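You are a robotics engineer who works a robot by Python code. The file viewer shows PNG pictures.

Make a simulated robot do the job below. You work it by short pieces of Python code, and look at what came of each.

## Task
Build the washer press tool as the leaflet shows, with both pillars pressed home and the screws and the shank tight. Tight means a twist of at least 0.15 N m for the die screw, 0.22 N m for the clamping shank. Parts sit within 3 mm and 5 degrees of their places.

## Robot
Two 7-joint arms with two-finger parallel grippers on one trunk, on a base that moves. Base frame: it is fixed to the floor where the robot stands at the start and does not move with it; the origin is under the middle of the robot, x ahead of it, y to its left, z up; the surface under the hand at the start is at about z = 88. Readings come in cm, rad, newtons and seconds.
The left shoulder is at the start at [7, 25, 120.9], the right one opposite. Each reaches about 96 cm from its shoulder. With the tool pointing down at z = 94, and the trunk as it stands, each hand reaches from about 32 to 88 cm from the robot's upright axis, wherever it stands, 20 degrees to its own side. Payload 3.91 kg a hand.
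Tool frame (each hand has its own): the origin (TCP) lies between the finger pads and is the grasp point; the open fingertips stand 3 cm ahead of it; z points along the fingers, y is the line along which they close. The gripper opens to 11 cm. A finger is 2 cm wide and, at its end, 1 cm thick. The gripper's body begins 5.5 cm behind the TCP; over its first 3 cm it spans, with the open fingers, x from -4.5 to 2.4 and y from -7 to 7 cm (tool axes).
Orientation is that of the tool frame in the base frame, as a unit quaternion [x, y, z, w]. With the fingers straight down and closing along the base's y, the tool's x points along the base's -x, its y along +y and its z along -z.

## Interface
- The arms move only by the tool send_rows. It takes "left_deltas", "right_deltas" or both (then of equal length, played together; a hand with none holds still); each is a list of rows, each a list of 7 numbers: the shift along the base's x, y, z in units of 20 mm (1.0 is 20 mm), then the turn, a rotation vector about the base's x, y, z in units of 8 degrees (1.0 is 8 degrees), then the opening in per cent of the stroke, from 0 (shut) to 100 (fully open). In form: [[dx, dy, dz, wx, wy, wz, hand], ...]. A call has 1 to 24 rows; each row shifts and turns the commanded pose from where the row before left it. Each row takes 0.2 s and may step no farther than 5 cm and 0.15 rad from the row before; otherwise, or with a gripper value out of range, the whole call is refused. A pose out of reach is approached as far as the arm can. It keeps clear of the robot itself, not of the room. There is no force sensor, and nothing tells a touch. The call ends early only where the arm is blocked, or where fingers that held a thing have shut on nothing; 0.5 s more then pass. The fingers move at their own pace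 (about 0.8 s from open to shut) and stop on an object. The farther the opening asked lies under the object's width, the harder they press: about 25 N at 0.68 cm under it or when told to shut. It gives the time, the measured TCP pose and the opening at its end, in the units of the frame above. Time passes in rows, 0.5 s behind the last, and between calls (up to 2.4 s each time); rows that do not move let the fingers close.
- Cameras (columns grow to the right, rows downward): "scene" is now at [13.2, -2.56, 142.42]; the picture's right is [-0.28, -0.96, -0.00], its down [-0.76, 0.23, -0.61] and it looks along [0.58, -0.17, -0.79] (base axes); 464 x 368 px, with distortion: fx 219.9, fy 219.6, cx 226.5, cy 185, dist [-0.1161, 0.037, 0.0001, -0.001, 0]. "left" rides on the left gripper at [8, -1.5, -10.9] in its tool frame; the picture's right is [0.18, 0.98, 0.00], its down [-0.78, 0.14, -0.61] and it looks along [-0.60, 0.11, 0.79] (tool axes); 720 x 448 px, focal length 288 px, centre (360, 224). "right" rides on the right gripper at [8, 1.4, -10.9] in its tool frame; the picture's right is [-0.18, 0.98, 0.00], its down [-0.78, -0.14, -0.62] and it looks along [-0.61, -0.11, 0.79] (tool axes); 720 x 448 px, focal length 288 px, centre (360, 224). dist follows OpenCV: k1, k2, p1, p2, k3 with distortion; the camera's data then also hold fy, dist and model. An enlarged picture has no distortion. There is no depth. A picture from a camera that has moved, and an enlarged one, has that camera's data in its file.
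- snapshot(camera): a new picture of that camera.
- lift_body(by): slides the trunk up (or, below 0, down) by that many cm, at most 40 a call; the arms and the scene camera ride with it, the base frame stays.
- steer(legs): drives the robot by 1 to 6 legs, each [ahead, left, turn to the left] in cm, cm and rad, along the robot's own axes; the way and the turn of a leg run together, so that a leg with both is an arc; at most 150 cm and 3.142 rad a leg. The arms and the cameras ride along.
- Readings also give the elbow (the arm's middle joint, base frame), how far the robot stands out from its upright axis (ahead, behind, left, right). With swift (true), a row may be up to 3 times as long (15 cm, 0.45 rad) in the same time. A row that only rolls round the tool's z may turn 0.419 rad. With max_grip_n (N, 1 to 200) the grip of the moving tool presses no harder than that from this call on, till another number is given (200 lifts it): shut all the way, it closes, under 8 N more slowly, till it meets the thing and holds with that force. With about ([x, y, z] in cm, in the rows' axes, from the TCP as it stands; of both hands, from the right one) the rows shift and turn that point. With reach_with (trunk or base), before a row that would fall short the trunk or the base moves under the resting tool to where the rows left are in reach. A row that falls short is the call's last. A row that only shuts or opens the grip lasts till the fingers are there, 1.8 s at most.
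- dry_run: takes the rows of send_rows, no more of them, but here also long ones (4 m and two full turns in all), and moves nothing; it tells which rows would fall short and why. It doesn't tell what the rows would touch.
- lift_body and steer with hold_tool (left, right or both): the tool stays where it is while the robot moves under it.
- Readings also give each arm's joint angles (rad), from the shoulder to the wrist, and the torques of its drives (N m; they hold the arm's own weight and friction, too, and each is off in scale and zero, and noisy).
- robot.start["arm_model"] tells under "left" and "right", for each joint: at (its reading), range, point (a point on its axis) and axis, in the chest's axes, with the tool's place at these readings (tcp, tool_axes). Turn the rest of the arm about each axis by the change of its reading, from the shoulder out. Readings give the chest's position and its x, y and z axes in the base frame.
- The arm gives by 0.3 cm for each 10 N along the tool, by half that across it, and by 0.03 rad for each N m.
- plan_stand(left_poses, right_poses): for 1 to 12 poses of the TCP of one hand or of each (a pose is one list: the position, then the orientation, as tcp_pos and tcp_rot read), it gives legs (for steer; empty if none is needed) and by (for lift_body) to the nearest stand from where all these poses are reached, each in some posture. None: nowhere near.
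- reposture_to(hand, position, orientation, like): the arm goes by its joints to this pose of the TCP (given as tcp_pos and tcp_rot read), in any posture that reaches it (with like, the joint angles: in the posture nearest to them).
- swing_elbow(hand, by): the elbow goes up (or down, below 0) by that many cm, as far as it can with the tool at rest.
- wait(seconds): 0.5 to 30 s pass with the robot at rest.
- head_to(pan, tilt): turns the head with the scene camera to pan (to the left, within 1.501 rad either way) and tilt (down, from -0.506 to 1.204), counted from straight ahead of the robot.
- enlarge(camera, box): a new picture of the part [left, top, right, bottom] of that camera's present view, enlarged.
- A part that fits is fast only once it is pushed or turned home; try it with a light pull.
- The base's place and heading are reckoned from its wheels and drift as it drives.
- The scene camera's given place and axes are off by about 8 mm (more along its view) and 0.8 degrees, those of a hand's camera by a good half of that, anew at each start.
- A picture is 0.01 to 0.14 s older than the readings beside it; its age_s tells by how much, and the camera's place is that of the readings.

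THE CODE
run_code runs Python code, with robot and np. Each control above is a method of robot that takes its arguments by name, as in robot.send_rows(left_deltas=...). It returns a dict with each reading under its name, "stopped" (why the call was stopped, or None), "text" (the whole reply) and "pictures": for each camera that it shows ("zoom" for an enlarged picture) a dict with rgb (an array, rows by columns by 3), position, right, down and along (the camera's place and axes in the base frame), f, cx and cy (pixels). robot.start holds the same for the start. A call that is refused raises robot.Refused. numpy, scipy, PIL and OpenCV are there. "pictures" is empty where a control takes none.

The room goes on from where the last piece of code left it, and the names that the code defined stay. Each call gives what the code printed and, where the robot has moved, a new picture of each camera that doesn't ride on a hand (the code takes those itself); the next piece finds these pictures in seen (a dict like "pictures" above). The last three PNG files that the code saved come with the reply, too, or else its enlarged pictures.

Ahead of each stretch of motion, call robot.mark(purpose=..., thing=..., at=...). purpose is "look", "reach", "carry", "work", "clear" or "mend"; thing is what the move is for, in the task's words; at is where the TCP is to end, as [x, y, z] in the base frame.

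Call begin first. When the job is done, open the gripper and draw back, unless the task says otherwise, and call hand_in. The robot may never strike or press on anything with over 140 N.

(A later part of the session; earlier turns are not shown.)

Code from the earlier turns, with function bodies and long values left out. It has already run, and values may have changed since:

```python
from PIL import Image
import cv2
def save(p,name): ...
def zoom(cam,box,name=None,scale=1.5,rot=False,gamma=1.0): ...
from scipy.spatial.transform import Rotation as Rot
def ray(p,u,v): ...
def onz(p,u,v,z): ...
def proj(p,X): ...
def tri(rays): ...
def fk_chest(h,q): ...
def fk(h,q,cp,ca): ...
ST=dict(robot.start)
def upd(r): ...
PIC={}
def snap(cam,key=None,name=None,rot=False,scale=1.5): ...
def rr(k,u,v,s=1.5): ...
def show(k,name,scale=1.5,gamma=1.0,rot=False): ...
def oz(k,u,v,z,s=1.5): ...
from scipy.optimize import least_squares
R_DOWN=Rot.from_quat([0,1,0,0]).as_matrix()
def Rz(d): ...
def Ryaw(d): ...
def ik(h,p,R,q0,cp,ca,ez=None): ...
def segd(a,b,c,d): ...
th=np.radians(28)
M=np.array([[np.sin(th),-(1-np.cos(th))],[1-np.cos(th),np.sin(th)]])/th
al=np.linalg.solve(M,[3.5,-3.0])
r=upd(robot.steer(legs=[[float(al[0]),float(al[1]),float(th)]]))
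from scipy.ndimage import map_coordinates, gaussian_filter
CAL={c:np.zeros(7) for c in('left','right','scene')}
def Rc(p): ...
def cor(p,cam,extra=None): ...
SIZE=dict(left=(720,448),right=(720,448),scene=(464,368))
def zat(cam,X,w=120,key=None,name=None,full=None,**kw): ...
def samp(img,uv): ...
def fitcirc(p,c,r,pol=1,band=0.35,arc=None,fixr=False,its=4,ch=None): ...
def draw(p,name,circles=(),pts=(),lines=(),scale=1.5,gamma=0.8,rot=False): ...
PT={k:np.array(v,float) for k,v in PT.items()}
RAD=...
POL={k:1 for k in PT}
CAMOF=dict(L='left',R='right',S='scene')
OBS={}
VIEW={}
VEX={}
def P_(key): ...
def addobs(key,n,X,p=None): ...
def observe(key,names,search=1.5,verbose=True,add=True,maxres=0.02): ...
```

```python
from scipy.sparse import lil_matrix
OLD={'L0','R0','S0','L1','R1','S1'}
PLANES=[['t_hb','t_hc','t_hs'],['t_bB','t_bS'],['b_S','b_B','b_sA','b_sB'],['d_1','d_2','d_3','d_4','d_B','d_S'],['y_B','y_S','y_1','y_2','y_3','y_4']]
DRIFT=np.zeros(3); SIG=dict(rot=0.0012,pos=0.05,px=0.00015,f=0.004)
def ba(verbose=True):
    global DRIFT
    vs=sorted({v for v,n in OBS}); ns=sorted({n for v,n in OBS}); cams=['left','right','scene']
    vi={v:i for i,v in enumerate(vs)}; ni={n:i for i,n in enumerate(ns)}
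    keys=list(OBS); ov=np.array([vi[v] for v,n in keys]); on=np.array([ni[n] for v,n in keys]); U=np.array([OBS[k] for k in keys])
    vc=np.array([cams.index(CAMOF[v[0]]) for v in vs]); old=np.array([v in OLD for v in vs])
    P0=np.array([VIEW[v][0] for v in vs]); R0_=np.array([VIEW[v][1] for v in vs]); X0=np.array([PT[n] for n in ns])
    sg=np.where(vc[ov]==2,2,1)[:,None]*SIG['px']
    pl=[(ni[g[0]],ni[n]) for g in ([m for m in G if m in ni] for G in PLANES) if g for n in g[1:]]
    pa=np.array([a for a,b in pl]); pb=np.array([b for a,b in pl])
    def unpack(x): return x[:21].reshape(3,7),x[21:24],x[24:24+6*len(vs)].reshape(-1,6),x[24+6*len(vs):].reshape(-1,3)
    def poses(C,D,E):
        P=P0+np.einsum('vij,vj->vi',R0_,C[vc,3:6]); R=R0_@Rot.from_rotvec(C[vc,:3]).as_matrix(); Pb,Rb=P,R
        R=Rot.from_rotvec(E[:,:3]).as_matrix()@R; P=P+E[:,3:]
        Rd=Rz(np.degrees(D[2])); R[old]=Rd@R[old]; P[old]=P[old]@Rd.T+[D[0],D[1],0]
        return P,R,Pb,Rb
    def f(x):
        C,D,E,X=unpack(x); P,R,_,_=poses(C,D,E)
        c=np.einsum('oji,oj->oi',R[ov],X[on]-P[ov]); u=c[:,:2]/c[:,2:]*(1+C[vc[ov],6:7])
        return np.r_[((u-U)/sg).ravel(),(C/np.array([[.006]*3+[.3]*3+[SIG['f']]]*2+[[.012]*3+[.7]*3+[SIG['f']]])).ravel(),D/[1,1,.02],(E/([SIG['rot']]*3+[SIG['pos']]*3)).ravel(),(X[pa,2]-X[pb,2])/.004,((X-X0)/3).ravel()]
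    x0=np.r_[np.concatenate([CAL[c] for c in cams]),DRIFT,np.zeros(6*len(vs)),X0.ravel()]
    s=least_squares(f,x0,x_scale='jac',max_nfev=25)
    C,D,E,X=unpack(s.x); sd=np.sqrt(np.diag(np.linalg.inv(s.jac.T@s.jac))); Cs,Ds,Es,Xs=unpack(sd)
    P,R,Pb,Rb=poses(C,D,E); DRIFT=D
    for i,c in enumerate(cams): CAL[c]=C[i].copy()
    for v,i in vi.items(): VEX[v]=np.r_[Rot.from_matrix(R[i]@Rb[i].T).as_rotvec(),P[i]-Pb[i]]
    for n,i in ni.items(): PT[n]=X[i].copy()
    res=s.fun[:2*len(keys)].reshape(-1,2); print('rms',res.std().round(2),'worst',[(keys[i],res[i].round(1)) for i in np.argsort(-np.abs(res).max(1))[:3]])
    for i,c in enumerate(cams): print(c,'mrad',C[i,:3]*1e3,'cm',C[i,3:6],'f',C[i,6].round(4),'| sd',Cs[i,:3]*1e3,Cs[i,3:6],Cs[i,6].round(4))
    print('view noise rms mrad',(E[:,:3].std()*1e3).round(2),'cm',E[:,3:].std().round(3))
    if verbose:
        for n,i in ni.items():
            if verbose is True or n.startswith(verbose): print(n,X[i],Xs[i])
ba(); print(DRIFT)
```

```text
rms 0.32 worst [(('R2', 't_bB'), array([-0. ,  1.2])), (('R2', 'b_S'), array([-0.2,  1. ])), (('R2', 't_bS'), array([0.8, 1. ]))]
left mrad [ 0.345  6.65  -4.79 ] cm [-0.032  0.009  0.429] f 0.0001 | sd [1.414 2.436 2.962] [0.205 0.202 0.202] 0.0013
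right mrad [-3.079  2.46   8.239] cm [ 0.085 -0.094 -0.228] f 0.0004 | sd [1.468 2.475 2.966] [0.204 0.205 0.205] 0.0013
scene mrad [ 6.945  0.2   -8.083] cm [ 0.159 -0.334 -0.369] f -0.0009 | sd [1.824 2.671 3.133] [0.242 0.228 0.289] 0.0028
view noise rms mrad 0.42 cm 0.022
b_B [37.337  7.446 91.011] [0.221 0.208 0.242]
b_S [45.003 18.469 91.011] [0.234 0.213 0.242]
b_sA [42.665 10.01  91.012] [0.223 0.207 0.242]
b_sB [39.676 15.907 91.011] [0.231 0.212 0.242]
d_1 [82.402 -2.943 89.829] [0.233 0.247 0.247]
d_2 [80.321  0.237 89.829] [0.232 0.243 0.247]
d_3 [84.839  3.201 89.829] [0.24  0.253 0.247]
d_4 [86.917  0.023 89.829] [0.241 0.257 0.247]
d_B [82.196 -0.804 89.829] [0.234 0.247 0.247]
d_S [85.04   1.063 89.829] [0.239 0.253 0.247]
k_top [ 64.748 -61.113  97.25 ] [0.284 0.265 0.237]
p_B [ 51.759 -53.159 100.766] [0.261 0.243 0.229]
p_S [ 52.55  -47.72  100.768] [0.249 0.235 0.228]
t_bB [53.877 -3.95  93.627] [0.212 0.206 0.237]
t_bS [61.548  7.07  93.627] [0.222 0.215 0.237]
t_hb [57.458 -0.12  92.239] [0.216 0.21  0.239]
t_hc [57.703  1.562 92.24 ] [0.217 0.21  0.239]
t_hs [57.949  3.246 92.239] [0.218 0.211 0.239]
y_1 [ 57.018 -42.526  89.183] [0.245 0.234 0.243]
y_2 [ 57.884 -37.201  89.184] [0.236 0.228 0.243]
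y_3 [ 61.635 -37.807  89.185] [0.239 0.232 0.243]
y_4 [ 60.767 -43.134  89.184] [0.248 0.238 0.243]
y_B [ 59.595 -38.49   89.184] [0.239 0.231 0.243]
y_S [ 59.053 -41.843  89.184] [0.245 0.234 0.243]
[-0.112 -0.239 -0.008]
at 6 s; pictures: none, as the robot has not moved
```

```python
from scipy.spatial.transform import Slerp
from scipy.ndimage import gaussian_filter1d
SIG.update(px=0.00008,f=0.001,rot=0.0008,pos=0.045)
def meas(h): return np.array(ST[h+'_tcp_pos'],float),Rot.from_quat(ST[h+'_tcp_rot']).as_matrix()
CMD={h:[*meas(h),100.] for h in('left','right')}
def dense(h,wps,blend):
    p,R,g=CMD[h]; Ps=[p];Qs=[Rot.from_matrix(R).as_quat()];Gs=[g]
    for w in wps:
        p1=np.array(w[0],float); R1=R if len(w)<2 or w[1] is None else w[1]; g1=g if len(w)<3 or w[2] is None else w[2]
        rv=Rot.from_matrix(R1@R.T).as_rotvec(); n=max(2,int(max(np.linalg.norm(p1-p),np.linalg.norm(rv)*33)/0.05))
        t=np.linspace(0,1,n+1)[1:]
        Ps+=list(p+t[:,None]*(p1-p)); Qs+=list((Rot.from_rotvec(t[:,None]*rv)*Rot.from_matrix(R)).as_quat()); Gs+=list(g+t*(g1-g)); p,R,g=p1,R1,g1
    Q=np.array(Qs)
    for i in range(1,len(Q)):
        if Q[i]@Q[i-1]<0: Q[i]*=-1
    A=np.c_[np.array(Ps),Q]
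    if len(wps)>1 and blend>0:
        k=min(len(A)-1,int(4*blend/0.05)); B=np.r_[2*A[0]-A[k:0:-1],A,2*A[-1]-A[-2:-k-2:-1]]; A=gaussian_filter1d(B,min(blend/0.05,k/4),axis=0)[k:-k]
    A[:,3:]/=np.linalg.norm(A[:,3:],axis=1)[:,None]
    return A,np.array(Gs)
def plan(h,wps,v=4.6,w=0.142,blend=1.2,n=None):
    A,G=dense(h,wps,blend); Rr=Rot.from_quat(A[:,3:])
    ds=np.maximum(np.linalg.norm(np.diff(A[:,:3],axis=0),axis=1)/v,(Rr[1:]*Rr[:-1].inv()).magnitude()/w)+1e-9; s=np.r_[0,np.cumsum(ds)]
    def wt(n): i=np.arange(n); return np.minimum(1,np.minimum(i+1,n-i)*0.36)
    m=1
    while wt(m).sum()<s[-1]: m+=1
    n=max(m,n or 0); t=np.r_[0,np.cumsum(wt(n))]; t*=s[-1]/t[-1]
    B=np.stack([np.interp(t,s,A[:,j]) for j in range(7)],1); g=np.interp(t,s,G); Rr=Rot.from_quat(B[:,3:])
    return np.c_[np.diff(B[:,:3],axis=0)/2,(Rr[1:]*Rr[:-1].inv()).as_rotvec()/np.radians(8),np.clip(g[1:],0,100)]
def yawof(R): M=R@R_DOWN.T; return np.degrees(np.arctan2(M[1,0],M[0,0]))
def status(h='right'):
    p,R=meas(h); print(h,'t',ST['t'],'pos',p,'err',p-CMD[h][0],'rot err mrad',(Rot.from_matrix(R@CMD[h][1].T).as_rotvec()*1e3).round(1),'yaw %.1f'%yawof(R),'gap',ST[h+'_finger_gap'])
    print('  q',np.array(ST[h+'_joint angles']),'elbow',np.array(ST[h+'_elbow']),'chest z',ST['chest position'][2],'tq',np.array(ST[h+'_joint torques']))
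def send(rows,quiet=False,**kw):
    n=len(next(iter(rows.values()))); k=int(np.ceil(n/24)); cuts=np.linspace(0,n,k+1).round().astype(int)
    for a,b in zip(cuts[:-1],cuts[1:]):
        r=upd(robot.send_rows(**{h+'_deltas':np.asarray(x)[a:b].tolist() for h,x in rows.items()},**kw))
        for h,x in rows.items():
            for row in np.asarray(x)[a:b]:
                CMD[h]=[CMD[h][0]+row[:3]*2,Rot.from_rotvec(row[3:6]*np.radians(8)).as_matrix()@CMD[h][1],float(row[6])]
        if r.get('stopped'): print(r['text']); raise RuntimeError('stopped')
    if not quiet:
        for h in rows: status(h)
    return r
def go(wps,h='right',quiet=False,max_grip_n=None,**kw):
    return send({h:plan(h,wps,**kw)},quiet=quiet,**({} if max_grip_n is None else dict(max_grip_n=max_grip_n)))
def mark(purpose,thing,at): robot.mark(purpose=purpose,thing=thing,at=[round(float(x),2) for x in at])
def pct(cm): return 100*cm/11
RL=Rz(-44)@Rot.from_euler('y',-45,degrees=True).as_matrix()@R_DOWN; pL=np.array([12,35,108.])-RL@[8,-1.5,-10.9]; print(pL,RL)
print(ik('left',pL,RL,np.array([0.5,1.5,-0.5,2,-1.2,1.5,-2]),ST['chest position'],ST['chest axes']))
YW=-98.4
rowsR=plan('right',[((55,-45,124),Ryaw(-70),60),((53.2,-47.8,114),Ryaw(YW),pct(4))],blend=3)
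rowsL=plan('left',[(pL,RL,100)],n=len(rowsR)); print(len(rowsR),len(rowsL))
print(robot.dry_run(right_deltas=rowsR.tolist(),left_deltas=rowsL.tolist())['text'])
```

```text
[ 22.655  26.795 105.949] [[-0.509  0.695  0.509]
 [ 0.491  0.719 -0.491]
 [-0.707  0.    -0.707]]
(array([ 0.797,  1.258, -1.729,  2.376, -2.556,  0.401, -2.982]), np.float64(3.2433647151773196e-05), array([[  1.572,  15.749, 144.912],
       [ -1.939,  22.444, 144.913],
       [ -4.915,  33.781, 142.34 ],
       [-10.58 ,  60.217, 134.779],
       [ -2.644,  53.389, 128.897],
       [ 12.99 ,  36.136, 119.379],
       [ 15.784,  33.426, 115.493]]))
18 18
left hand would fall short: row 12, 13, 14 (row 12: joint 4 at its end (1 is at the shoulder); short by 2.1 cm and 0.052 rad; another posture of the arm reaches the last pose; with reach_with the robot looks for a place from which the rows are in reach)
at 6 s; pictures: scene
```

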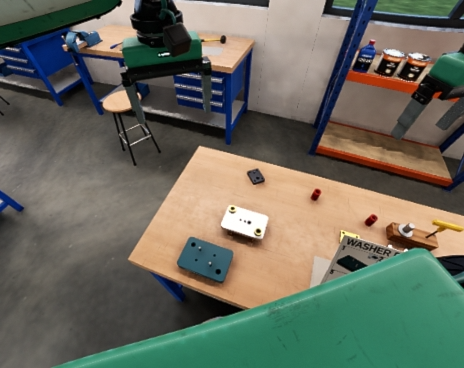

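```python
for C,hd,pt in [((14,38,108),-20,55),((14,38,108),-30,55),((12,34,107),-15,55),((15,38,108),-10,55)]:
    RL=Rz(hd)@Rot.from_euler('y',-pt,degrees=True).as_matrix()@R_DOWN; pL=np.array(C)-RL@[8,-1.5,-10.9]
    cam=dict(position=np.array(C,float),right=RL@[.177,.984,0],down=RL@[-.776,.14,-.615],along=RL@[-.605,.11,.788],f=288.5,cx=360,cy=224)
    q,e,pts=ik('left',pL,RL,np.array([1.0,1.0,-1.5,2,-1.5,1.0,-2]),ST['chest position'],ST['chest axes'])
    print(C,hd,pL,q,pts[3],proj(cam,np.array([PT['b_B'],PT['b_S'],PT['b_B']+[0,0,12],PT['b_S']+[0,0,12]])).round(0).tolist())
    Rm=Slerp([0,1],Rot.from_matrix([CMD['left'][1],RL]))(0.6).as_matrix()
    rowsL=plan('left',[((36,33,119),Rm,100),(pL,RL,100)],n=len(rowsR),blend=4)
    print(len(rowsL),robot.dry_run(left_deltas=rowsL.tolist())['text'])
```

```text
(14, 38, 108) -20 [ 27.215  34.786 108.301] [ 0.024  1.274 -0.832  2.323 -2.842  0.345 -2.59 ] [-18.048  56.694 131.811] [[150.0, 10.0], [285.0, 54.0], [136.0, 129.0], [272.0, 156.0]]
18 every row is in reach
(14, 38, 108) -30 [ 26.456  32.54  108.301] [ 0.506  1.333 -1.361  2.315 -2.798  0.226 -2.638] [-14.616  59.174 135.197] [[222.0, 40.0], [338.0, 68.0], [209.0, 145.0], [325.0, 166.0]]
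18 every row is in reach
(12, 34, 107) -15 [ 25.445  31.95  107.301] [-0.375  1.057 -0.469  2.382 -2.842  0.49  -2.778] [-23.092  50.167 125.207] [[160.0, 17.0], [295.0, 65.0], [146.0, 139.0], [282.0, 166.0]]
18 every row is in reach
(15, 38, 108) -10 [ 28.572  37.13  108.301] [-0.203  1.139 -0.531  2.319 -2.842  0.486 -2.602] [-20.292  53.364 127.265] [[39.0, -47.0], [221.0, 28.0], [25.0, 101.0], [207.0, 142.0]]
18 every row is in reach
at 6 s; pictures: scene
```

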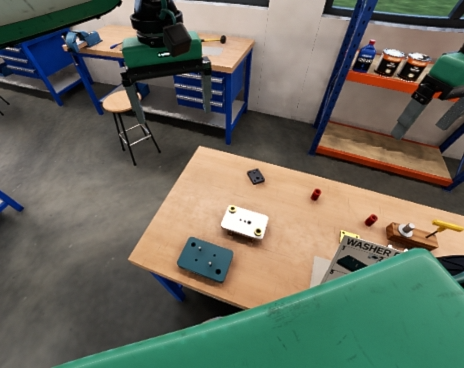

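```python
RL=Rz(-31)@Rot.from_euler('y',-52,degrees=True).as_matrix()@R_DOWN; pL=np.array((12.5,35,107))-RL@[8,-1.5,-10.9]
Rm=Slerp([0,1],Rot.from_matrix([CMD['left'][1],RL]))(0.6).as_matrix()
rowsR=plan('right',[((55,-45,124),Ryaw(-70),60),((52.7,-47.7,112),Ryaw(YW),pct(4))],blend=3)
rowsL=plan('left',[((35,31,118),Rm,100),(pL,RL,100)],n=len(rowsR),blend=4)
if len(rowsL)>len(rowsR): rowsR=plan('right',[((55,-45,124),Ryaw(-70),60),((52.7,-47.7,112),Ryaw(YW),pct(4))],blend=3,n=len(rowsL))
t=robot.dry_run(right_deltas=rowsR.tolist(),left_deltas=rowsL.tolist())['text']; print(t)
if t.startswith('every'):
    mark('reach','thin pillar',(52.7,-47.7,112))
    send(dict(right=rowsR,left=rowsL))
    snap('left','L3','a.png',scale=1,rot=True);snap('right','R3','b.png',scale=1.5)
```

```text
every row is in reach
right t 10.9 pos [ 52.46 -47.67 112.05] err [-0.24  0.03  0.05] rot err mrad [1.7 4.1 0.9] yaw -98.4 gap 3.98
  q [ 0.641  2.046 -1.45   2.075 -1.548  0.749 -0.899] elbow [ 29.96 -58.73 158.27] chest z 144.8 tq [-0.91 17.06  6.83  1.16  0.02  0.21 -0.08]
left t 10.9 pos [ 24.6   29.23 106.73] err [-0.257 -0.095  0.137] rot err mrad [1.5 4.9 0.3] yaw -30.9 gap 10.99
  q [ 0.353  1.286 -1.276  2.363 -2.859  0.344 -2.656] elbow [-14.98  57.95 132.77] chest z 144.8 tq [ 9.79 13.47  2.44  7.82 -0.76 -0.79 -0.25]
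at 11 s; pictures: scene, a.png, b.png
```

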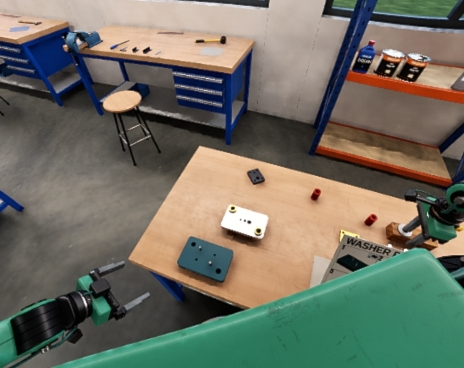

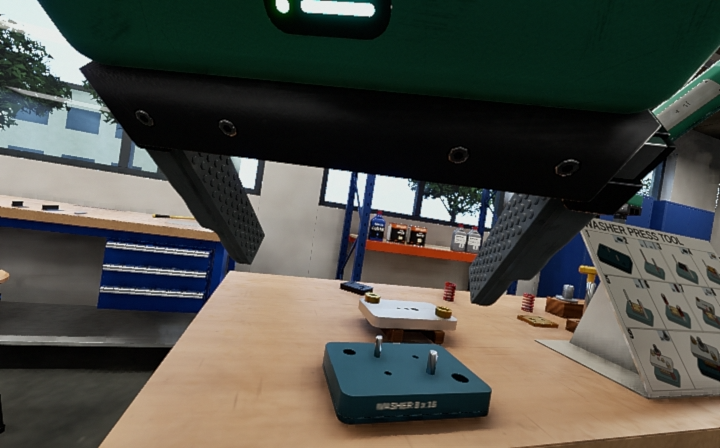

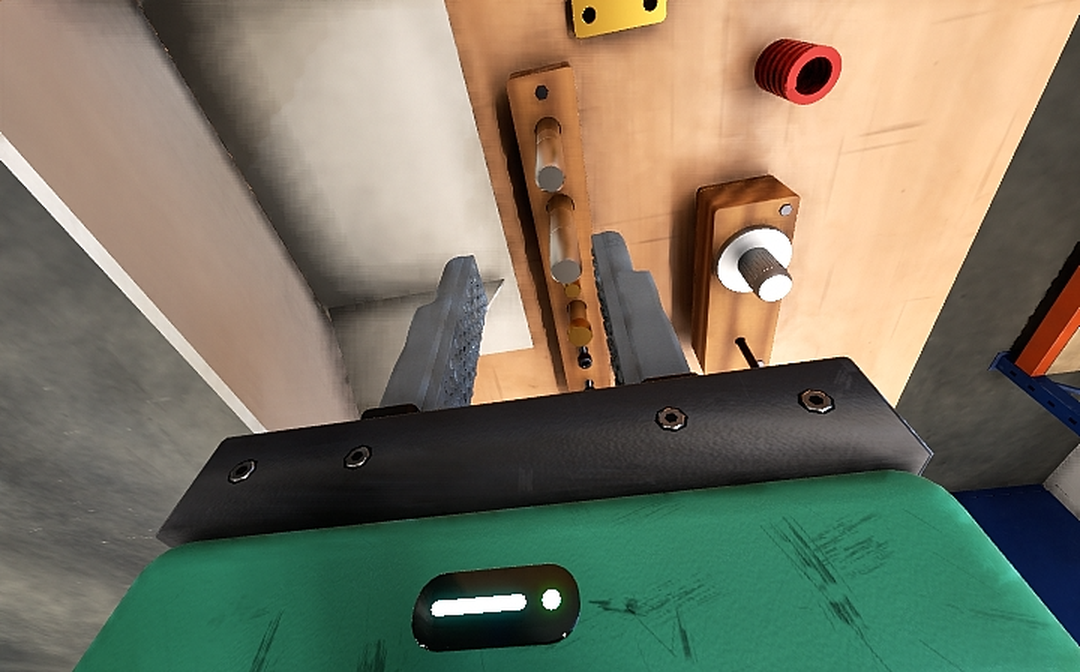

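```python
zat('right',(52.2,-50.4,100),w=150,key='R3_p',name='a.png')
zat('right',(58.9,-42.8,89.2),key='R3_y'); zat('right',PT['k_top'],key='R3_k'); zat('right',(50.5,-62,94),key='R3_pu',name='b.png')
zat('left',(41.1,13,91),w=170,key='L3_b',name='c.png',rot=True); zat('left',(57.7,1.5,92.2),key='L3_t')
zat('right',(68.4,-49.3,92),key='R3_sp2')
observe('R3_y','y_',search=.8);observe('R3_k','k_',search=.8);observe('L3_b','b_',search=1);observe('L3_t','t_',search=1.5,add=False);
```

```text
R3_y y_1 [ 57.978 -41.818  89.183] r 0.428 res 0.002 n 72 
R3_k k_top [ 65.744 -60.419  97.25 ] r 1.057 res 0.003 n 72 
L3_b b_S [44.239 19.352 91.011] r 0.813 res 0.013 n 72 
L3_b b_B [36.759  8.584 91.011] r 0.969 res 0.017 n 72 
L3_b b_sA [41.956 11.104 91.012] r 0.410 res 0.010 n 72 
L3_b b_sB [39.033 16.83  91.011] r 0.421 res 0.012 n 72 
L3_t t_hb [56.298  1.388 92.239] r 0.785 res 0.014 n 72 
L3_t t_hc [56.564  3.005 92.24 ] r 0.474 res 0.023 n 72 REJ
L3_t t_hs [56.786  4.655 92.239] r 0.400 res 0.014 n 72 
L3_t t_bB [52.655 -2.192 93.627] r 0.925 res 0.035 n 72 REJ
L3_t t_bS [60.121  8.489 93.627] r 0.778 res 0.037 n 72 REJ
at 11 s; pictures: a.png, b.png, c.png
```

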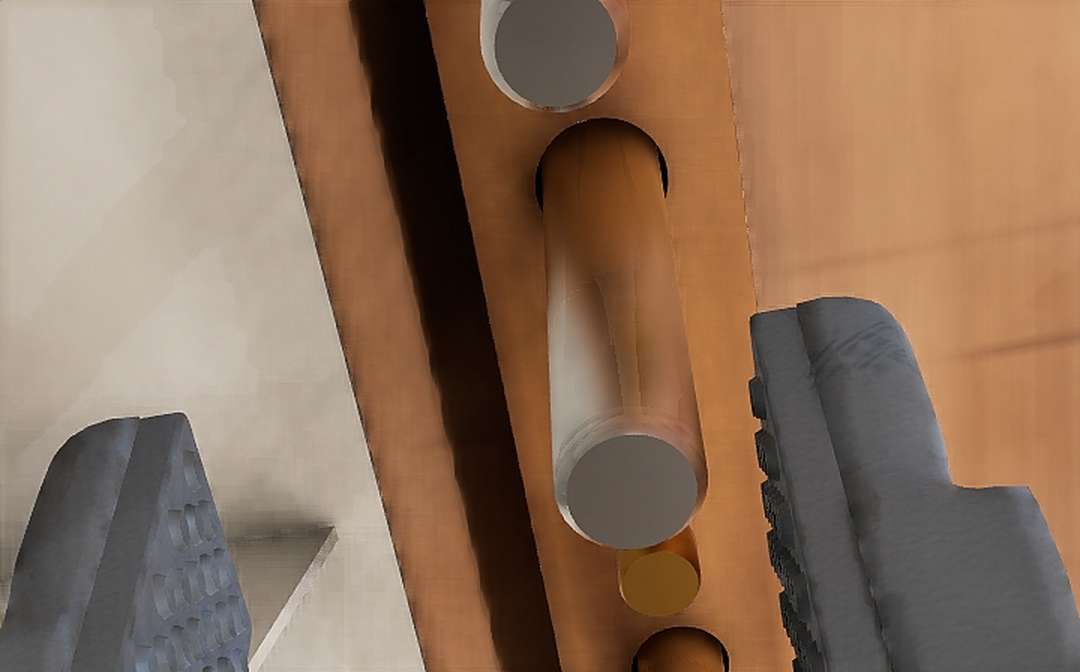

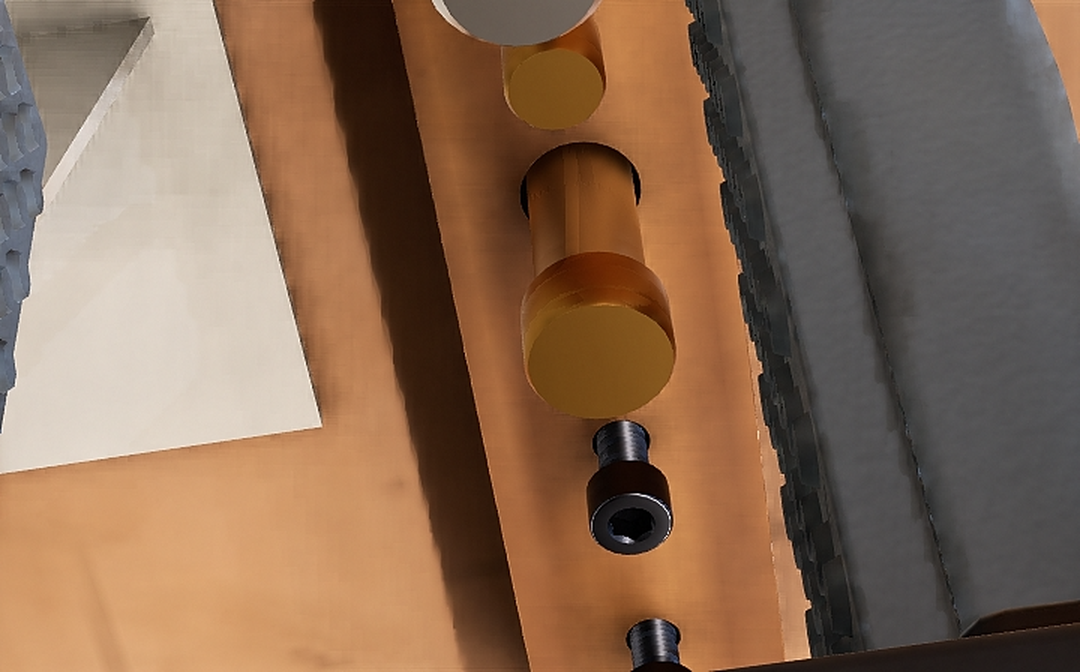

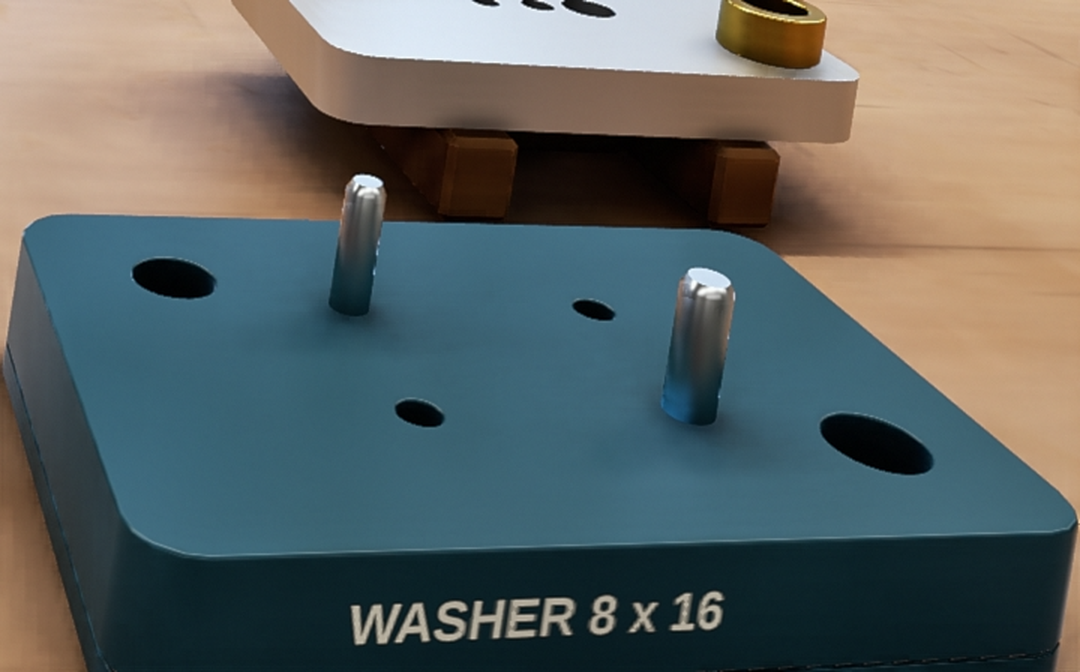

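```python
TOOL={}
def keep(v,h): TOOL[v]=(*meas(h),ST[h+'_finger_gap'],list(ST[h+'_joint angles']))
keep('R3','right');keep('L3','left')
MOUNT={}
for h,v in(('right','R3'),('left','L3')):
    p,R=TOOL[v][:2]; MOUNT[h]=(R.T@(PIC[v]['position']-p),R.T@Rc(PIC[v])); print(MOUNT[h])
def intool(p,h='right',cal=True):
    q=dict(p); t,R=MOUNT[h]; q.update(position=t,right=R[:,0],down=R[:,1],along=R[:,2])
    return cor(q,h) if cal else q
def fing():
  for cal in(False,True):
    pt=intool(PIC['R3_p'],cal=cal); a=oz(pt,186,413,3); b=oz(pt,751,315,3); print(a,b,(a+b)/2,b-a)
fing()
zat('right',(53.4,-46.5,100),w=130,key='R3_pS',name='a.png')
p=P_('R3_p'); f=fitcirc(p,oz(p,632,491,100.77),.8,0,band=.1); print(f['c'],f['r'],f['res']); addobs('R3_p','p_B',f['c'])
c=oz(p,556,48,100.77); p=P_('R3_pS'); f=fitcirc(p,c,.66,0,band=.1); print(f['c'],f['r'],f['res']); addobs('R3_pS','p_S',f['c'])
ba(('p_','b_','k_','y_1')); fing()
for v in VEX: print(v,VEX[v][:3]*1e3,VEX[v][3:])
```

```text
(array([  8.017,   1.467, -10.848]), array([[-0.176, -0.774, -0.608],
       [ 0.984, -0.139, -0.108],
       [-0.001, -0.617,  0.787]]))
(array([  8.049,  -1.469, -10.92 ]), array([[ 0.179, -0.775, -0.606],
       [ 0.984,  0.141,  0.11 ],
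       [ 0.001, -0.616,  0.787]]))
[ 1.315 -2.106  3.   ] [1.352 2.085 3.   ] [ 1.333 -0.011  3.   ] [0.037 4.191 0.   ]
[ 1.406 -1.962  3.   ] [1.41  2.268 3.   ] [1.408 0.153 3.   ] [0.004 4.23  0.   ]
[ 52.704 -52.43  100.77 ] 0.8024892782604145 0.004443749287094567
[ 53.474 -47.017 100.77 ] 0.6778574133486032 0.0119005473969091
rms 0.63 worst [(('R2', 'b_S'), array([-0.3,  2.1])), (('R2', 't_bB'), array([0.1, 2.1])), (('R3', 'p_B'), array([0. , 1.9]))]
left mrad [-0.972  7.586 -7.805] cm [-0.121  0.134  0.895] f -0.0007 | sd [0.636 0.735 0.684] [0.062 0.102 0.087] 0.0004
right mrad [-4.624  2.633  5.144] cm [0.108 0.201 0.237] f 0.0005 | sd [0.584 0.761 0.755] [0.035 0.08  0.102] 0.0005
scene mrad [  8.848  -1.409 -11.251] cm [ 0.139 -0.424 -0.007] f -0.0001 | sd [0.919 1.081 0.983] [0.096 0.1   0.15 ] 0.0009
view noise rms mrad 0.7 cm 0.035
b_B [37.787  7.582 90.724] [0.042 0.06  0.083]
b_S [45.417 18.646 90.722] [0.046 0.071 0.083]
b_sA [43.11  10.172 90.723] [0.042 0.063 0.083]
b_sB [40.096 16.057 90.721] [0.045 0.068 0.083]
k_top [ 65.49  -60.925  97.052] [0.05  0.052 0.091]
p_B [ 52.452 -53.    100.537] [0.042 0.042 0.09 ]
p_S [ 53.222 -47.561 100.539] [0.04  0.04  0.089]
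y_1 [ 57.686 -42.351  88.958] [0.041 0.041 0.084]
[ 1.315 -2.106  3.   ] [1.352 2.085 3.   ] [ 1.333 -0.011  3.   ] [0.037 4.191 0.   ]
[ 0.947 -1.999  3.   ] [0.965 2.179 3.   ] [0.956 0.09  3.   ] [0.019 4.178 0.   ]
L0 [-0.275  0.065 -5.913] [-0.078 -0.371  0.017]
L1 [-0.304 -0.953 -6.793] [-0.109 -0.359  0.031]
L2 [0.449 0.892 1.095] [-0.048  0.042  0.016]
R1 [ 0.951 -0.454 -6.33 ] [-0.465 -0.203  0.042]
R2 [0.421 0.51  1.209] [ 0.061  0.023 -0.044]
S1 [ 0.291 -0.146 -6.233] [-0.09  -0.156  0.026]
S2 [-0.343 -0.05  -0.324] [-0.015 -0.007 -0.025]
L3 [ 0.981 -0.251 -1.033] [ 0.03  -0.046 -0.062]
R3 [ 0.302  1.454 -1.527] [-0.031 -0.013  0.001]
at 11 s; pictures: a.png
```

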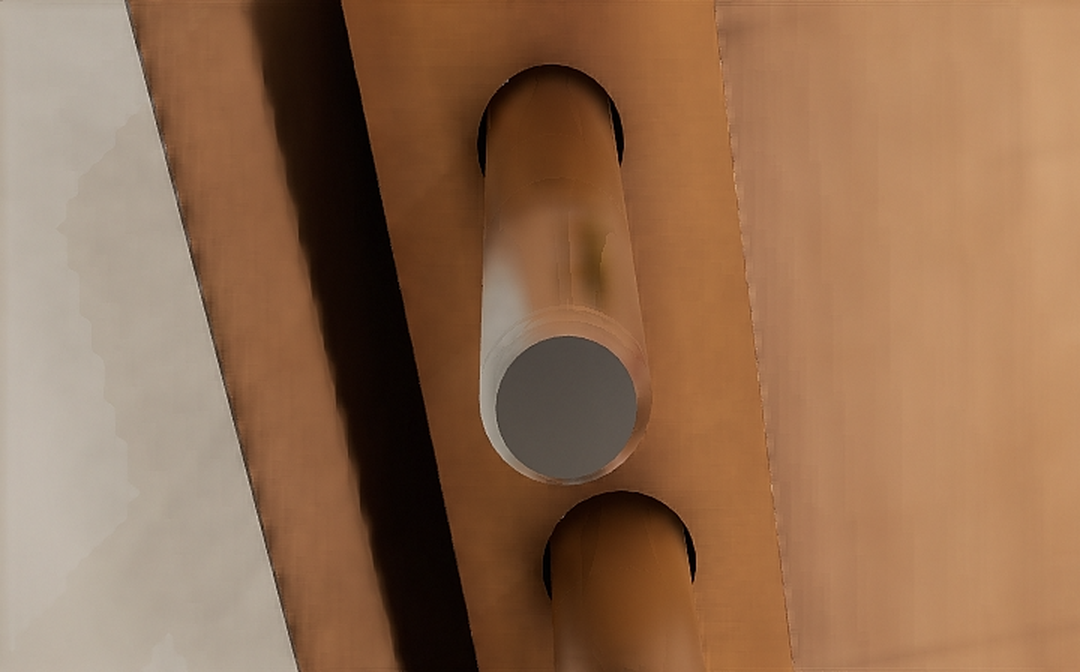

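```python
import inspect
for k in('L0','L1','L2','R0','R1','R2'): print(k,PIC[k]['position'],PIC[k]['along']*1000)
FING=[(PIC['R3_p'],(186,413),(751,315))]
def fingres(Cr):
    old=CAL['right']; CAL['right']=Cr; out=[]
    for p,a,b in FING:
        pt=intool(p); A=oz(pt,*a,3); B=oz(pt,*b,3); m=(A+B)/2; out+=[(m[0]-1)/0.1,m[1]/0.04]
    CAL['right']=old; return np.array(out)
p=P_('R3'); print(oz(p,5,150,114),oz(p,245,428,114))
for v,t,q in [('R0',[34.29,-47.22,121.39],[0,1,-.001,0]),('R1',[34.16,-47.28,145.52],[0,1,0,-.001]),('R2',[55.72,-28.86,145.44],[-.24,.971,0,0]),('L0',[50.06,-3.57,121.74],[0,1,0,0]),('L1',[50.07,-3.53,145.72],[0,1,0,-.001]),('L2',[49.4,17.26,145.71],[-.24,.971,0,-.001])]:
    R=Rot.from_quat(q).as_matrix(); print(v,R.T@(PIC[v]['position']-t),(R.T@Rc(PIC[v]))[:,2]*1000)
print(repr(ST['right_tcp_rot'].tolist() if hasattr(ST['right_tcp_rot'],'tolist') else ST['right_tcp_rot']))
```

```text
L0 [ 41.97  -4.9  132.57] [ 605.7  110.6 -787.9]
L1 [ 42.09  -4.96 156.49] [ 603.4  111.8 -789.6]
L2 [ 42.97  12.02 156.61] [ 484.3  378.1 -789. ]
R0 [ 26.17 -45.76 132.36] [ 606.3 -110.7 -787.5]
R1 [ 26.41 -45.85 156.22] [ 604.7 -109.4 -788.9]
R2 [ 47.87 -31.46 156.38] [ 587.1  183.5 -788.4]
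[ 44.491 -39.233 114.   ] [ 42.926 -47.448 114.   ]
R0 [  8.12    1.438 -10.973] [-606.282 -109.142  787.724]
R1 [  7.771   1.43  -10.684] [-606.273 -109.383  787.698]
R2 [  8.157   1.357 -10.94 ] [-605.023 -111.151  788.411]
L0 [  8.09  -1.33 -10.83] [-605.753  110.606  787.927]
L1 [  8.002  -1.43  -10.754] [-604.95   111.835  788.371]
L2 [  8.152  -1.636 -10.885] [-606.205  108.547  787.866]
[0.757, 0.654, -0.001, -0.002]
at 11 s; pictures: none, as the robot has not moved
```

```python
for h,s in(('right',1),('left',-1)):
    a=np.radians(10.25)*s; t=np.radians(38); e=np.array([np.cos(a),np.sin(a),0]); al=-np.sin(t)*e+[0,0,np.cos(t)]; rt=np.array([-np.sin(a),np.cos(a),0])
    MOUNT[h]=(np.array([8.03,1.447*s,-10.87]),np.stack([rt,np.cross(al,rt),al],1))
for v,t,q in [('R0',[34.29,-47.22,121.39],[0,1,-.001,0]),('R1',[34.16,-47.28,145.52],[0,1,0,-.001]),('R2',[55.72,-28.86,145.44],[-.24,.971,0,0]),('L0',[50.06,-3.57,121.74],[0,1,0,0]),('L1',[50.07,-3.53,145.72],[0,1,0,-.001]),('L2',[49.4,17.26,145.71],[-.24,.971,0,-.001])]:
    TOOL[v]=(np.array(t),Rot.from_quat(q).as_matrix(),11,None)
def vpose(v):
    P,R=VIEW[v]
    if v in TOOL:
        t,M=MOUNT[CAMOF[v[0]]]; p,T=TOOL[v][:2]; P=(P+p+T@t)/2; R=Rot.from_matrix([R,T@M]).mean([0.6,0.4]).as_matrix()
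    return P,R
SIG.update(px=0.00008,rot=0.001,pos=0.07)
OSIG={}
def ba(verbose=True,show=True):
    global DRIFT
    vs=sorted({v for v,n in OBS}); ns=sorted({n for v,n in OBS}); cams=['left','right','scene']
    vi={v:i for i,v in enumerate(vs)}; ni={n:i for i,n in enumerate(ns)}
    keys=list(OBS); ov=np.array([vi[v] for v,n in keys]); on=np.array([ni[n] for v,n in keys]); U=np.array([OBS[k] for k in keys])
    vc=np.array([cams.index(CAMOF[v[0]]) for v in vs]); old=np.array([v in OLD for v in vs])
    vp=[vpose(v) for v in vs]; P0=np.array([a for a,b in vp]); R0_=np.array([b for a,b in vp]); X0=np.array([PT[n] for n in ns])
    dist=np.linalg.norm(X0[on]-P0[ov],axis=1)
    sg=(np.hypot(np.where(vc[ov]==2,2,1)*SIG['px'],np.array([OSIG.get(k,OSIG.get(k[1],0.005)) for k in keys])/dist))[:,None]
    pl=[(ni[g[0]],ni[n]) for g in ([m for m in G if m in ni] for G in PLANES) if g for n in g[1:]]
    pa=np.array([a for a,b in pl]); pb=np.array([b for a,b in pl])
    def unpack(x): return x[:21].reshape(3,7),x[21:24],x[24:24+6*len(vs)].reshape(-1,6),x[24+6*len(vs):].reshape(-1,3)
    def poses(C,D,E):
        P=P0+np.einsum('vij,vj->vi',R0_,C[vc,3:6]); R=R0_@Rot.from_rotvec(C[vc,:3]).as_matrix()
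        R=Rot.from_rotvec(E[:,:3]).as_matrix()@R; P=P+E[:,3:]
        Rd=Rz(np.degrees(D[2])); R[old]=Rd@R[old]; P[old]=P[old]@Rd.T+[D[0],D[1],0]
        return P,R
    cache={}
    def f(x):
        C,D,E,X=unpack(x); P,R=poses(C,D,E); kk=C[1].tobytes()
        if kk not in cache: cache[kk]=fingres(C[1].copy())
        c=np.einsum('oji,oj->oi',R[ov],X[on]-P[ov]); u=c[:,:2]/c[:,2:]*(1+C[vc[ov],6:7])
        return np.r_[((u-U)/sg).ravel(),(C/np.array([[.006]*3+[.3,.3,.6]+[SIG['f']]]*2+[[.012]*3+[.7]*3+[SIG['f']]])).ravel(),D/[1,1,.02],(E/([SIG['rot']]*3+[SIG['pos']]*3)).ravel(),(X[pa,2]-X[pb,2])/.004,((X-X0)/3).ravel(),cache[kk]]
    x0=np.r_[np.concatenate([CAL[c] for c in cams]),DRIFT,np.zeros(6*len(vs)),X0.ravel()]
    s=least_squares(f,x0,x_scale='jac',max_nfev=8,method='lm' if False else 'trf',ftol=1e-5)
    C,D,E,X=unpack(s.x); sd=np.sqrt(np.diag(np.linalg.inv(s.jac.T@s.jac))); Cs,Ds,Es,Xs=unpack(sd)
    P,R=poses(C,D,E); DRIFT=D
    for i,c in enumerate(cams): CAL[c]=C[i].copy()
    for v,i in vi.items(): POSE[v]=(P[i],R[i])
    for n,i in ni.items(): PT[n]=X[i].copy()
    res=s.fun[:2*len(keys)].reshape(-1,2); print('rms',res.std().round(2),'worst',[(keys[i],res[i].round(1).tolist()) for i in np.argsort(-np.abs(res).max(1))[:3]])
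    if show:
        for i,c in enumerate(cams[:2]): print(c,'mrad',C[i,:3]*1e3,'cm',C[i,3:6],'f',C[i,6].round(4),'| sd',Cs[i,:3]*1e3,Cs[i,3:6])
    print('view noise rms mrad',(E[:,:3].std()*1e3).round(2),'cm',E[:,3:].std().round(3))
    if verbose:
        for n,i in ni.items():
            if verbose is True or n.startswith(verbose): print(n,X[i],Xs[i])
POSE={}
def setpose(p,cam,P,R):
    q=cor(p,cam); q.update(position=P,right=R[:,0],down=R[:,1],along=R[:,2]); return q
def P_(key):
    v=key.split('_')[0]; cam=CAMOF[key[0]]; p=PIC[key]
    if v in POSE: return setpose(p,cam,*POSE[v])
    VIEW[v]=(np.array(p['position']),Rc(p)); P,R=vpose(v); c=CAL[cam]
    return setpose(p,cam,P+R@c[3:6],R@Rot.from_rotvec(c[:3]).as_matrix())
def toolpose(v):
    cam=CAMOF[v[0]]; p=P_(v); pt=intool(PIC[v],cam); T=Rc(p)@Rc(pt).T; return p['position']-T@pt['position'],T
def tilt(R): return (R[:2,2]*1e3).round(1)
OSIG.update(t_bB=.012,t_bS=.012,p_S=.01,p_B=.01)
for n in('b_S','b_B','b_sA','b_sB'): OSIG[('L3',n)]=.008
ba(('p_','b_','k_','y_1')); fing(); print(toolpose('R3')[0],tilt(toolpose('R3')[1]),CMD['right'][0])
```

```text
rms 0.41 worst [(('R2', 'b_S'), [-0.3, 1.8]), (('R1', 'y_S'), [-0.3, 1.3]), (('S1', 'd_1'), [-1.2, 0.4])]
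left mrad [-0.491  7.47  -6.833] cm [-0.137  0.087  0.885] f 0.0 | sd [0.903 1.031 1.02 ] [0.084 0.117 0.112]
right mrad [-4.252  2.742  5.849] cm [0.06  0.194 0.295] f 0.0006 | sd [0.823 1.089 1.1  ] [0.036 0.08  0.128]
view noise rms mrad 0.33 cm 0.019
b_B [37.8    7.607 90.685] [0.063 0.079 0.101]
b_S [45.435 18.664 90.685] [0.07  0.092 0.101]
b_sA [43.125 10.194 90.685] [0.064 0.082 0.102]
b_sB [40.112 16.08  90.684] [0.069 0.089 0.101]
k_top [ 65.482 -60.911  97.018] [0.072 0.071 0.11 ]
p_B [ 52.444 -52.985 100.516] [0.061 0.06  0.107]
p_S [ 53.217 -47.544 100.514] [0.057 0.057 0.106]
y_1 [ 57.686 -42.341  88.915] [0.057 0.057 0.103]
[ 1.362 -2.148  3.   ] [1.394 2.045 3.   ] [ 1.378 -0.052  3.   ] [0.032 4.194 0.   ]
[ 1.005 -2.075  3.   ] [1.015 2.089 3.   ] [1.01  0.007 3.   ] [0.01  4.164 0.   ]
[ 52.461 -47.714 112.049] [-4.6 -0.1] [ 52.7 -47.7 112. ]
at 11 s; pictures: none, as the robot has not moved
```

```python
NV=[3]
def look(name=None,left=False,**kw):
    NV[0]+=1; v='R%d'%NV[0]; snap('right',v,name,**kw); keep(v,'right')
    if left: snap('left','L%d'%NV[0]); keep('L%d'%NV[0],'left')
    return v
TILT=Rot.from_rotvec([0,-0.004,0]).as_matrix()
def RY(d): return TILT@Ryaw(d)
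mark('reach','thin pillar',(53.22,-47.54,95.7))
go([((53.38,-47.54,106),RY(YW),pct(3.4)),((53.38,-47.54,95.7),None,pct(2.8))],v=3)
v=look('a.png'); print(toolpose(v)[0],tilt(toolpose(v)[1]))
```

```text
right t 13.1 pos [ 52.99 -47.72  95.64] err [-0.39 -0.18 -0.06] rot err mrad [-1.5  2.7 -2. ] yaw -98.5 gap 2.78
  q [ 0.518  1.693 -1.597  1.817 -1.805  0.506 -0.677] elbow [ 38.34 -58.16 147.53] chest z 144.8 tq [ 1.54 19.31  5.21  3.19 -0.14  0.27  0.05]
[ 53.055 -47.65   95.697] [ 0.8 -1.1]
at 13 s; pictures: scene, a.png
```

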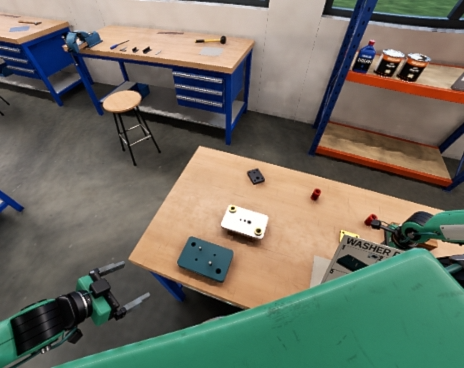

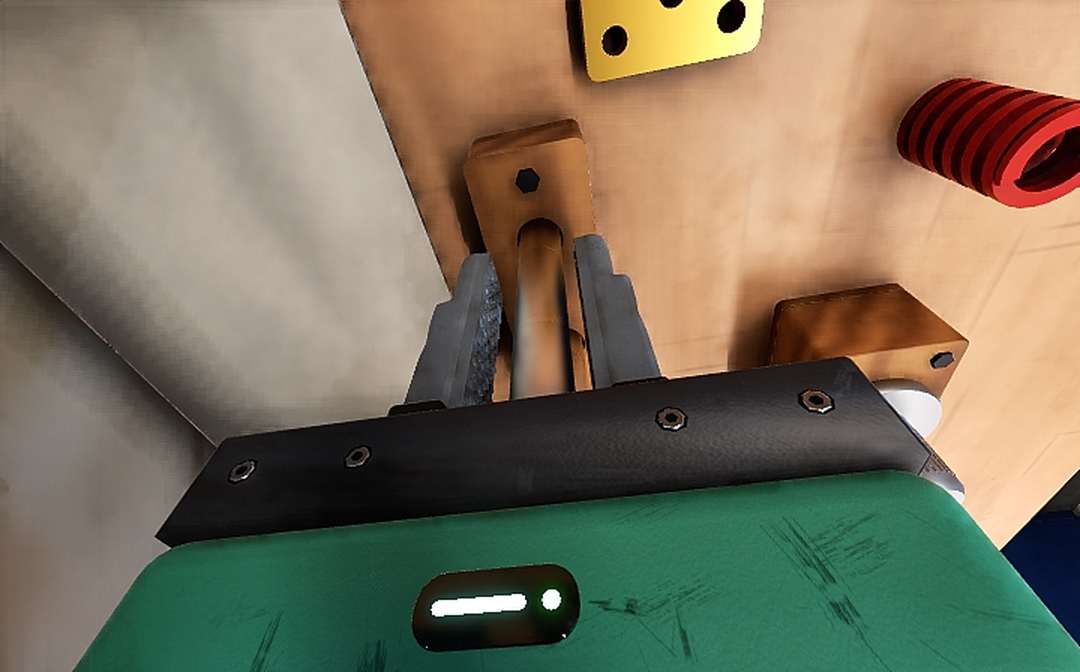

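```python
zat('right',(59.6,-42.4,88.9),w=150,key='R4_y'); observe('R4_y','y_',search=.5)
zat('right',(53.2,-47.5,93),w=150,key='R4_p',name='a.png')
ba(('p_','y_1'),show=False); print(toolpose('R4')[0],tilt(toolpose('R4')[1]))
def cylsil(p,A,B,r):
    o=p['position']; a=(B-A)/np.linalg.norm(B-A); w=o-A; w=w-a*(w@a); d=np.linalg.norm(w); w/=d; n=np.cross(a,w); c=r/d; s=np.sqrt(1-c*c)
    return [(np.array([A,B])+r*(c*w+sg*s*n),c*w+sg*s*n) for sg in(1,-1)]
def fitcyl(p,A,B,r,band=0.12,free_r=False,tilt_sig=None,its=3,n=40):
    """axis through A, B (z fixed); fits xy of both from the silhouette"""
    img=gaussian_filter(p['rgb'].astype(float),(0.8,0.8,0)); A=np.array(A,float);B=np.array(B,float); o=p['position']; d0=(B-A)[:2].copy()
    for it in range(its):
        Ps=[]
        for Ls,nn in cylsil(p,A,B,r):
            t=np.linspace(0,1,n)[:,None]; X=Ls[0]+t*(Ls[1]-Ls[0]); s=np.linspace(-band,band,61)
            I=samp(img,proj(p,(X[:,None]+s[None,:,None]*nn).reshape(-1,3))).reshape(n,61,3); g=np.linalg.norm(np.gradient(I,axis=1),axis=2); ok=~np.isnan(g).any(1)
            Ps+=list(X[ok]+s[gaussian_filter(g[ok],(1,1)).argmax(1)][:,None]*nn)
        Ps=np.array(Ps); D=Ps-o; D/=np.linalg.norm(D,axis=1)[:,None]
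        def f(x):
            a=np.array([x[0],x[1],A[2]]);b=np.array([x[2],x[3],B[2]]); N=np.cross(D,b-a); N/=np.linalg.norm(N,axis=1)[:,None]
            return abs(N@(a-o))-(x[4] if free_r else r)
        if tilt_sig==0:
            s=least_squares(lambda y:f([y[0],y[1],y[0]+d0[0],y[1]+d0[1],y[2]]),[*A[:2],r],loss='cauchy',f_scale=0.008); x=[*s.x[:2],*(s.x[:2]+d0),s.x[2]]
        else:
            s=least_squares(f,[*A[:2],*B[:2],r],loss='cauchy',f_scale=0.008); x=s.x
        A[:2]=x[:2];B[:2]=x[2:4]; r=x[4] if free_r else r; band=max(band*.5,.04)
    return dict(A=A,B=B,r=r,res=float(np.median(abs(s.fun))),P=Ps)
p=P_('R4_p'); f=fitcyl(p,[53.217,-47.544,91],[53.217,-47.544,95.5],0.8,tilt_sig=0); print(f['A'],f['B'],f['res'])
draw(p,'b.png',pts=f['P'],lines=[l for l,_ in cylsil(p,np.array([53.217,-47.544,90.7]),np.array([53.217,-47.544,97]),.8)])
```

```text
R4_y y_1 [ 57.709 -42.282  88.915] r 0.431 res 0.002 n 72 
R4_y y_4 [ 61.464 -42.872  88.917] r 0.457 res 0.002 n 58 
rms 0.41 worst [(('R2', 'b_S'), [-0.3, 1.8]), (('R1', 'y_S'), [-0.3, 1.3]), (('S1', 'd_1'), [-1.2, 0.4])]
view noise rms mrad 0.33 cm 0.018
p_B [ 52.457 -52.968 100.512] [0.05  0.052 0.105]
p_S [ 53.229 -47.528 100.509] [0.047 0.05  0.105]
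y_1 [ 57.696 -42.325  88.911] [0.047 0.05  0.101]
[ 53.042 -47.679  95.701] [ 0.9 -1.2]
[ 53.244 -47.522  91.   ] [ 53.244 -47.522  95.5  ] 0.001333372319040238
at 13 s; pictures: a.png, b.png
```

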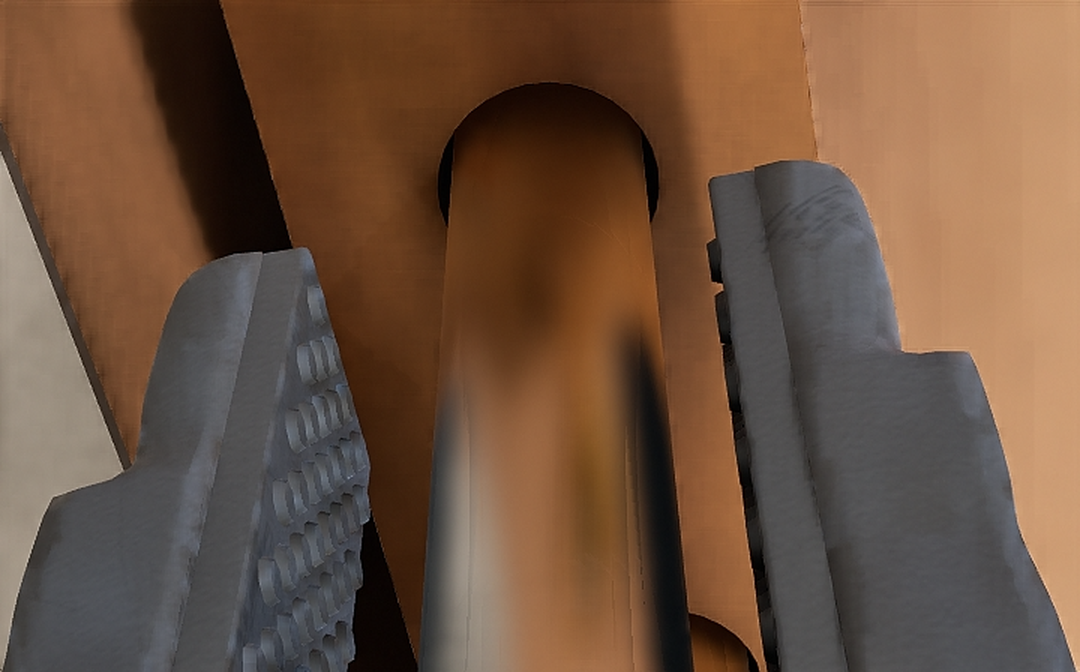

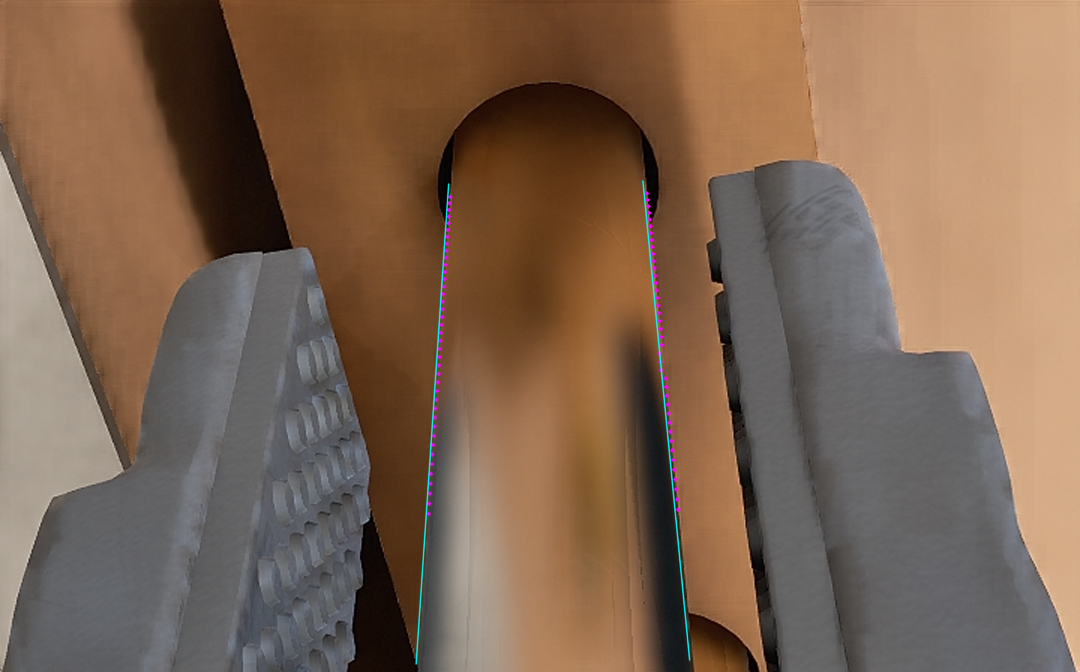

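```python
FING.append((PIC['R4_p'],(309,247),(709,178)))
def rel(d,R=None,g=None): return (CMD['right'][0]+np.array(d,float),R,g)
def grip(g,**kw): return send({'right':[[0,0,0,0,0,0,g]]},**kw)
def row(d=(0,0,0),w=(0,0,0),g=None): return [*(np.array(d)/2),*(np.array(w)/np.radians(8)),CMD['right'][2] if g is None else g]
send({'right':[row((0.19,0.15,0),g=pct(2.2)),row(g=0)]})
OFF=np.array([0.3,0.1,0])
assert 1.2<ST['right_finger_gap']<1.7
T=PT['b_S']+[0,0,8.8]
mark('carry','thin pillar',T)
go([rel((0,0,7)),((55.5,-38,106),),((58,-20,106),),((54,0,106),),(T+OFF+[0,0,5],),(T+OFF,)],v=4)
v=look('a.png',left=True); zat('left',PT['b_S']+[-2,-3,2],w=170,key='L5_b',name='b.png',rot=True)
```

```text
right t 14.3 pos [ 53.28 -47.39  95.77] err [-0.29 -0.    0.07] rot err mrad [-5.6  4.4 -3.5] yaw -98.6 gap 1.58
  q [ 0.522  1.689 -1.59   1.815 -1.799  0.52  -0.679] elbow [ 38.67 -58.02 147.16] chest z 144.8 tq [ 2.62 17.97  6.65  2.87 -0.13 -0.43  0.  ]
right t 19.8 pos [45.48 18.68 99.65] err [-0.255 -0.09   0.162] rot err mrad [-1.7 -0.1 -3.5] yaw -98.6 gap 1.58
  q [ 0.878  0.326 -1.433  1.705 -2.236  1.557  0.4  ] elbow [ 52.59 -17.92 120.83] chest z 144.97 tq [14.32  0.72  8.82  9.92 -0.01  0.14 -0.02]
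at 20 s; pictures: scene, a.png, b.png
```

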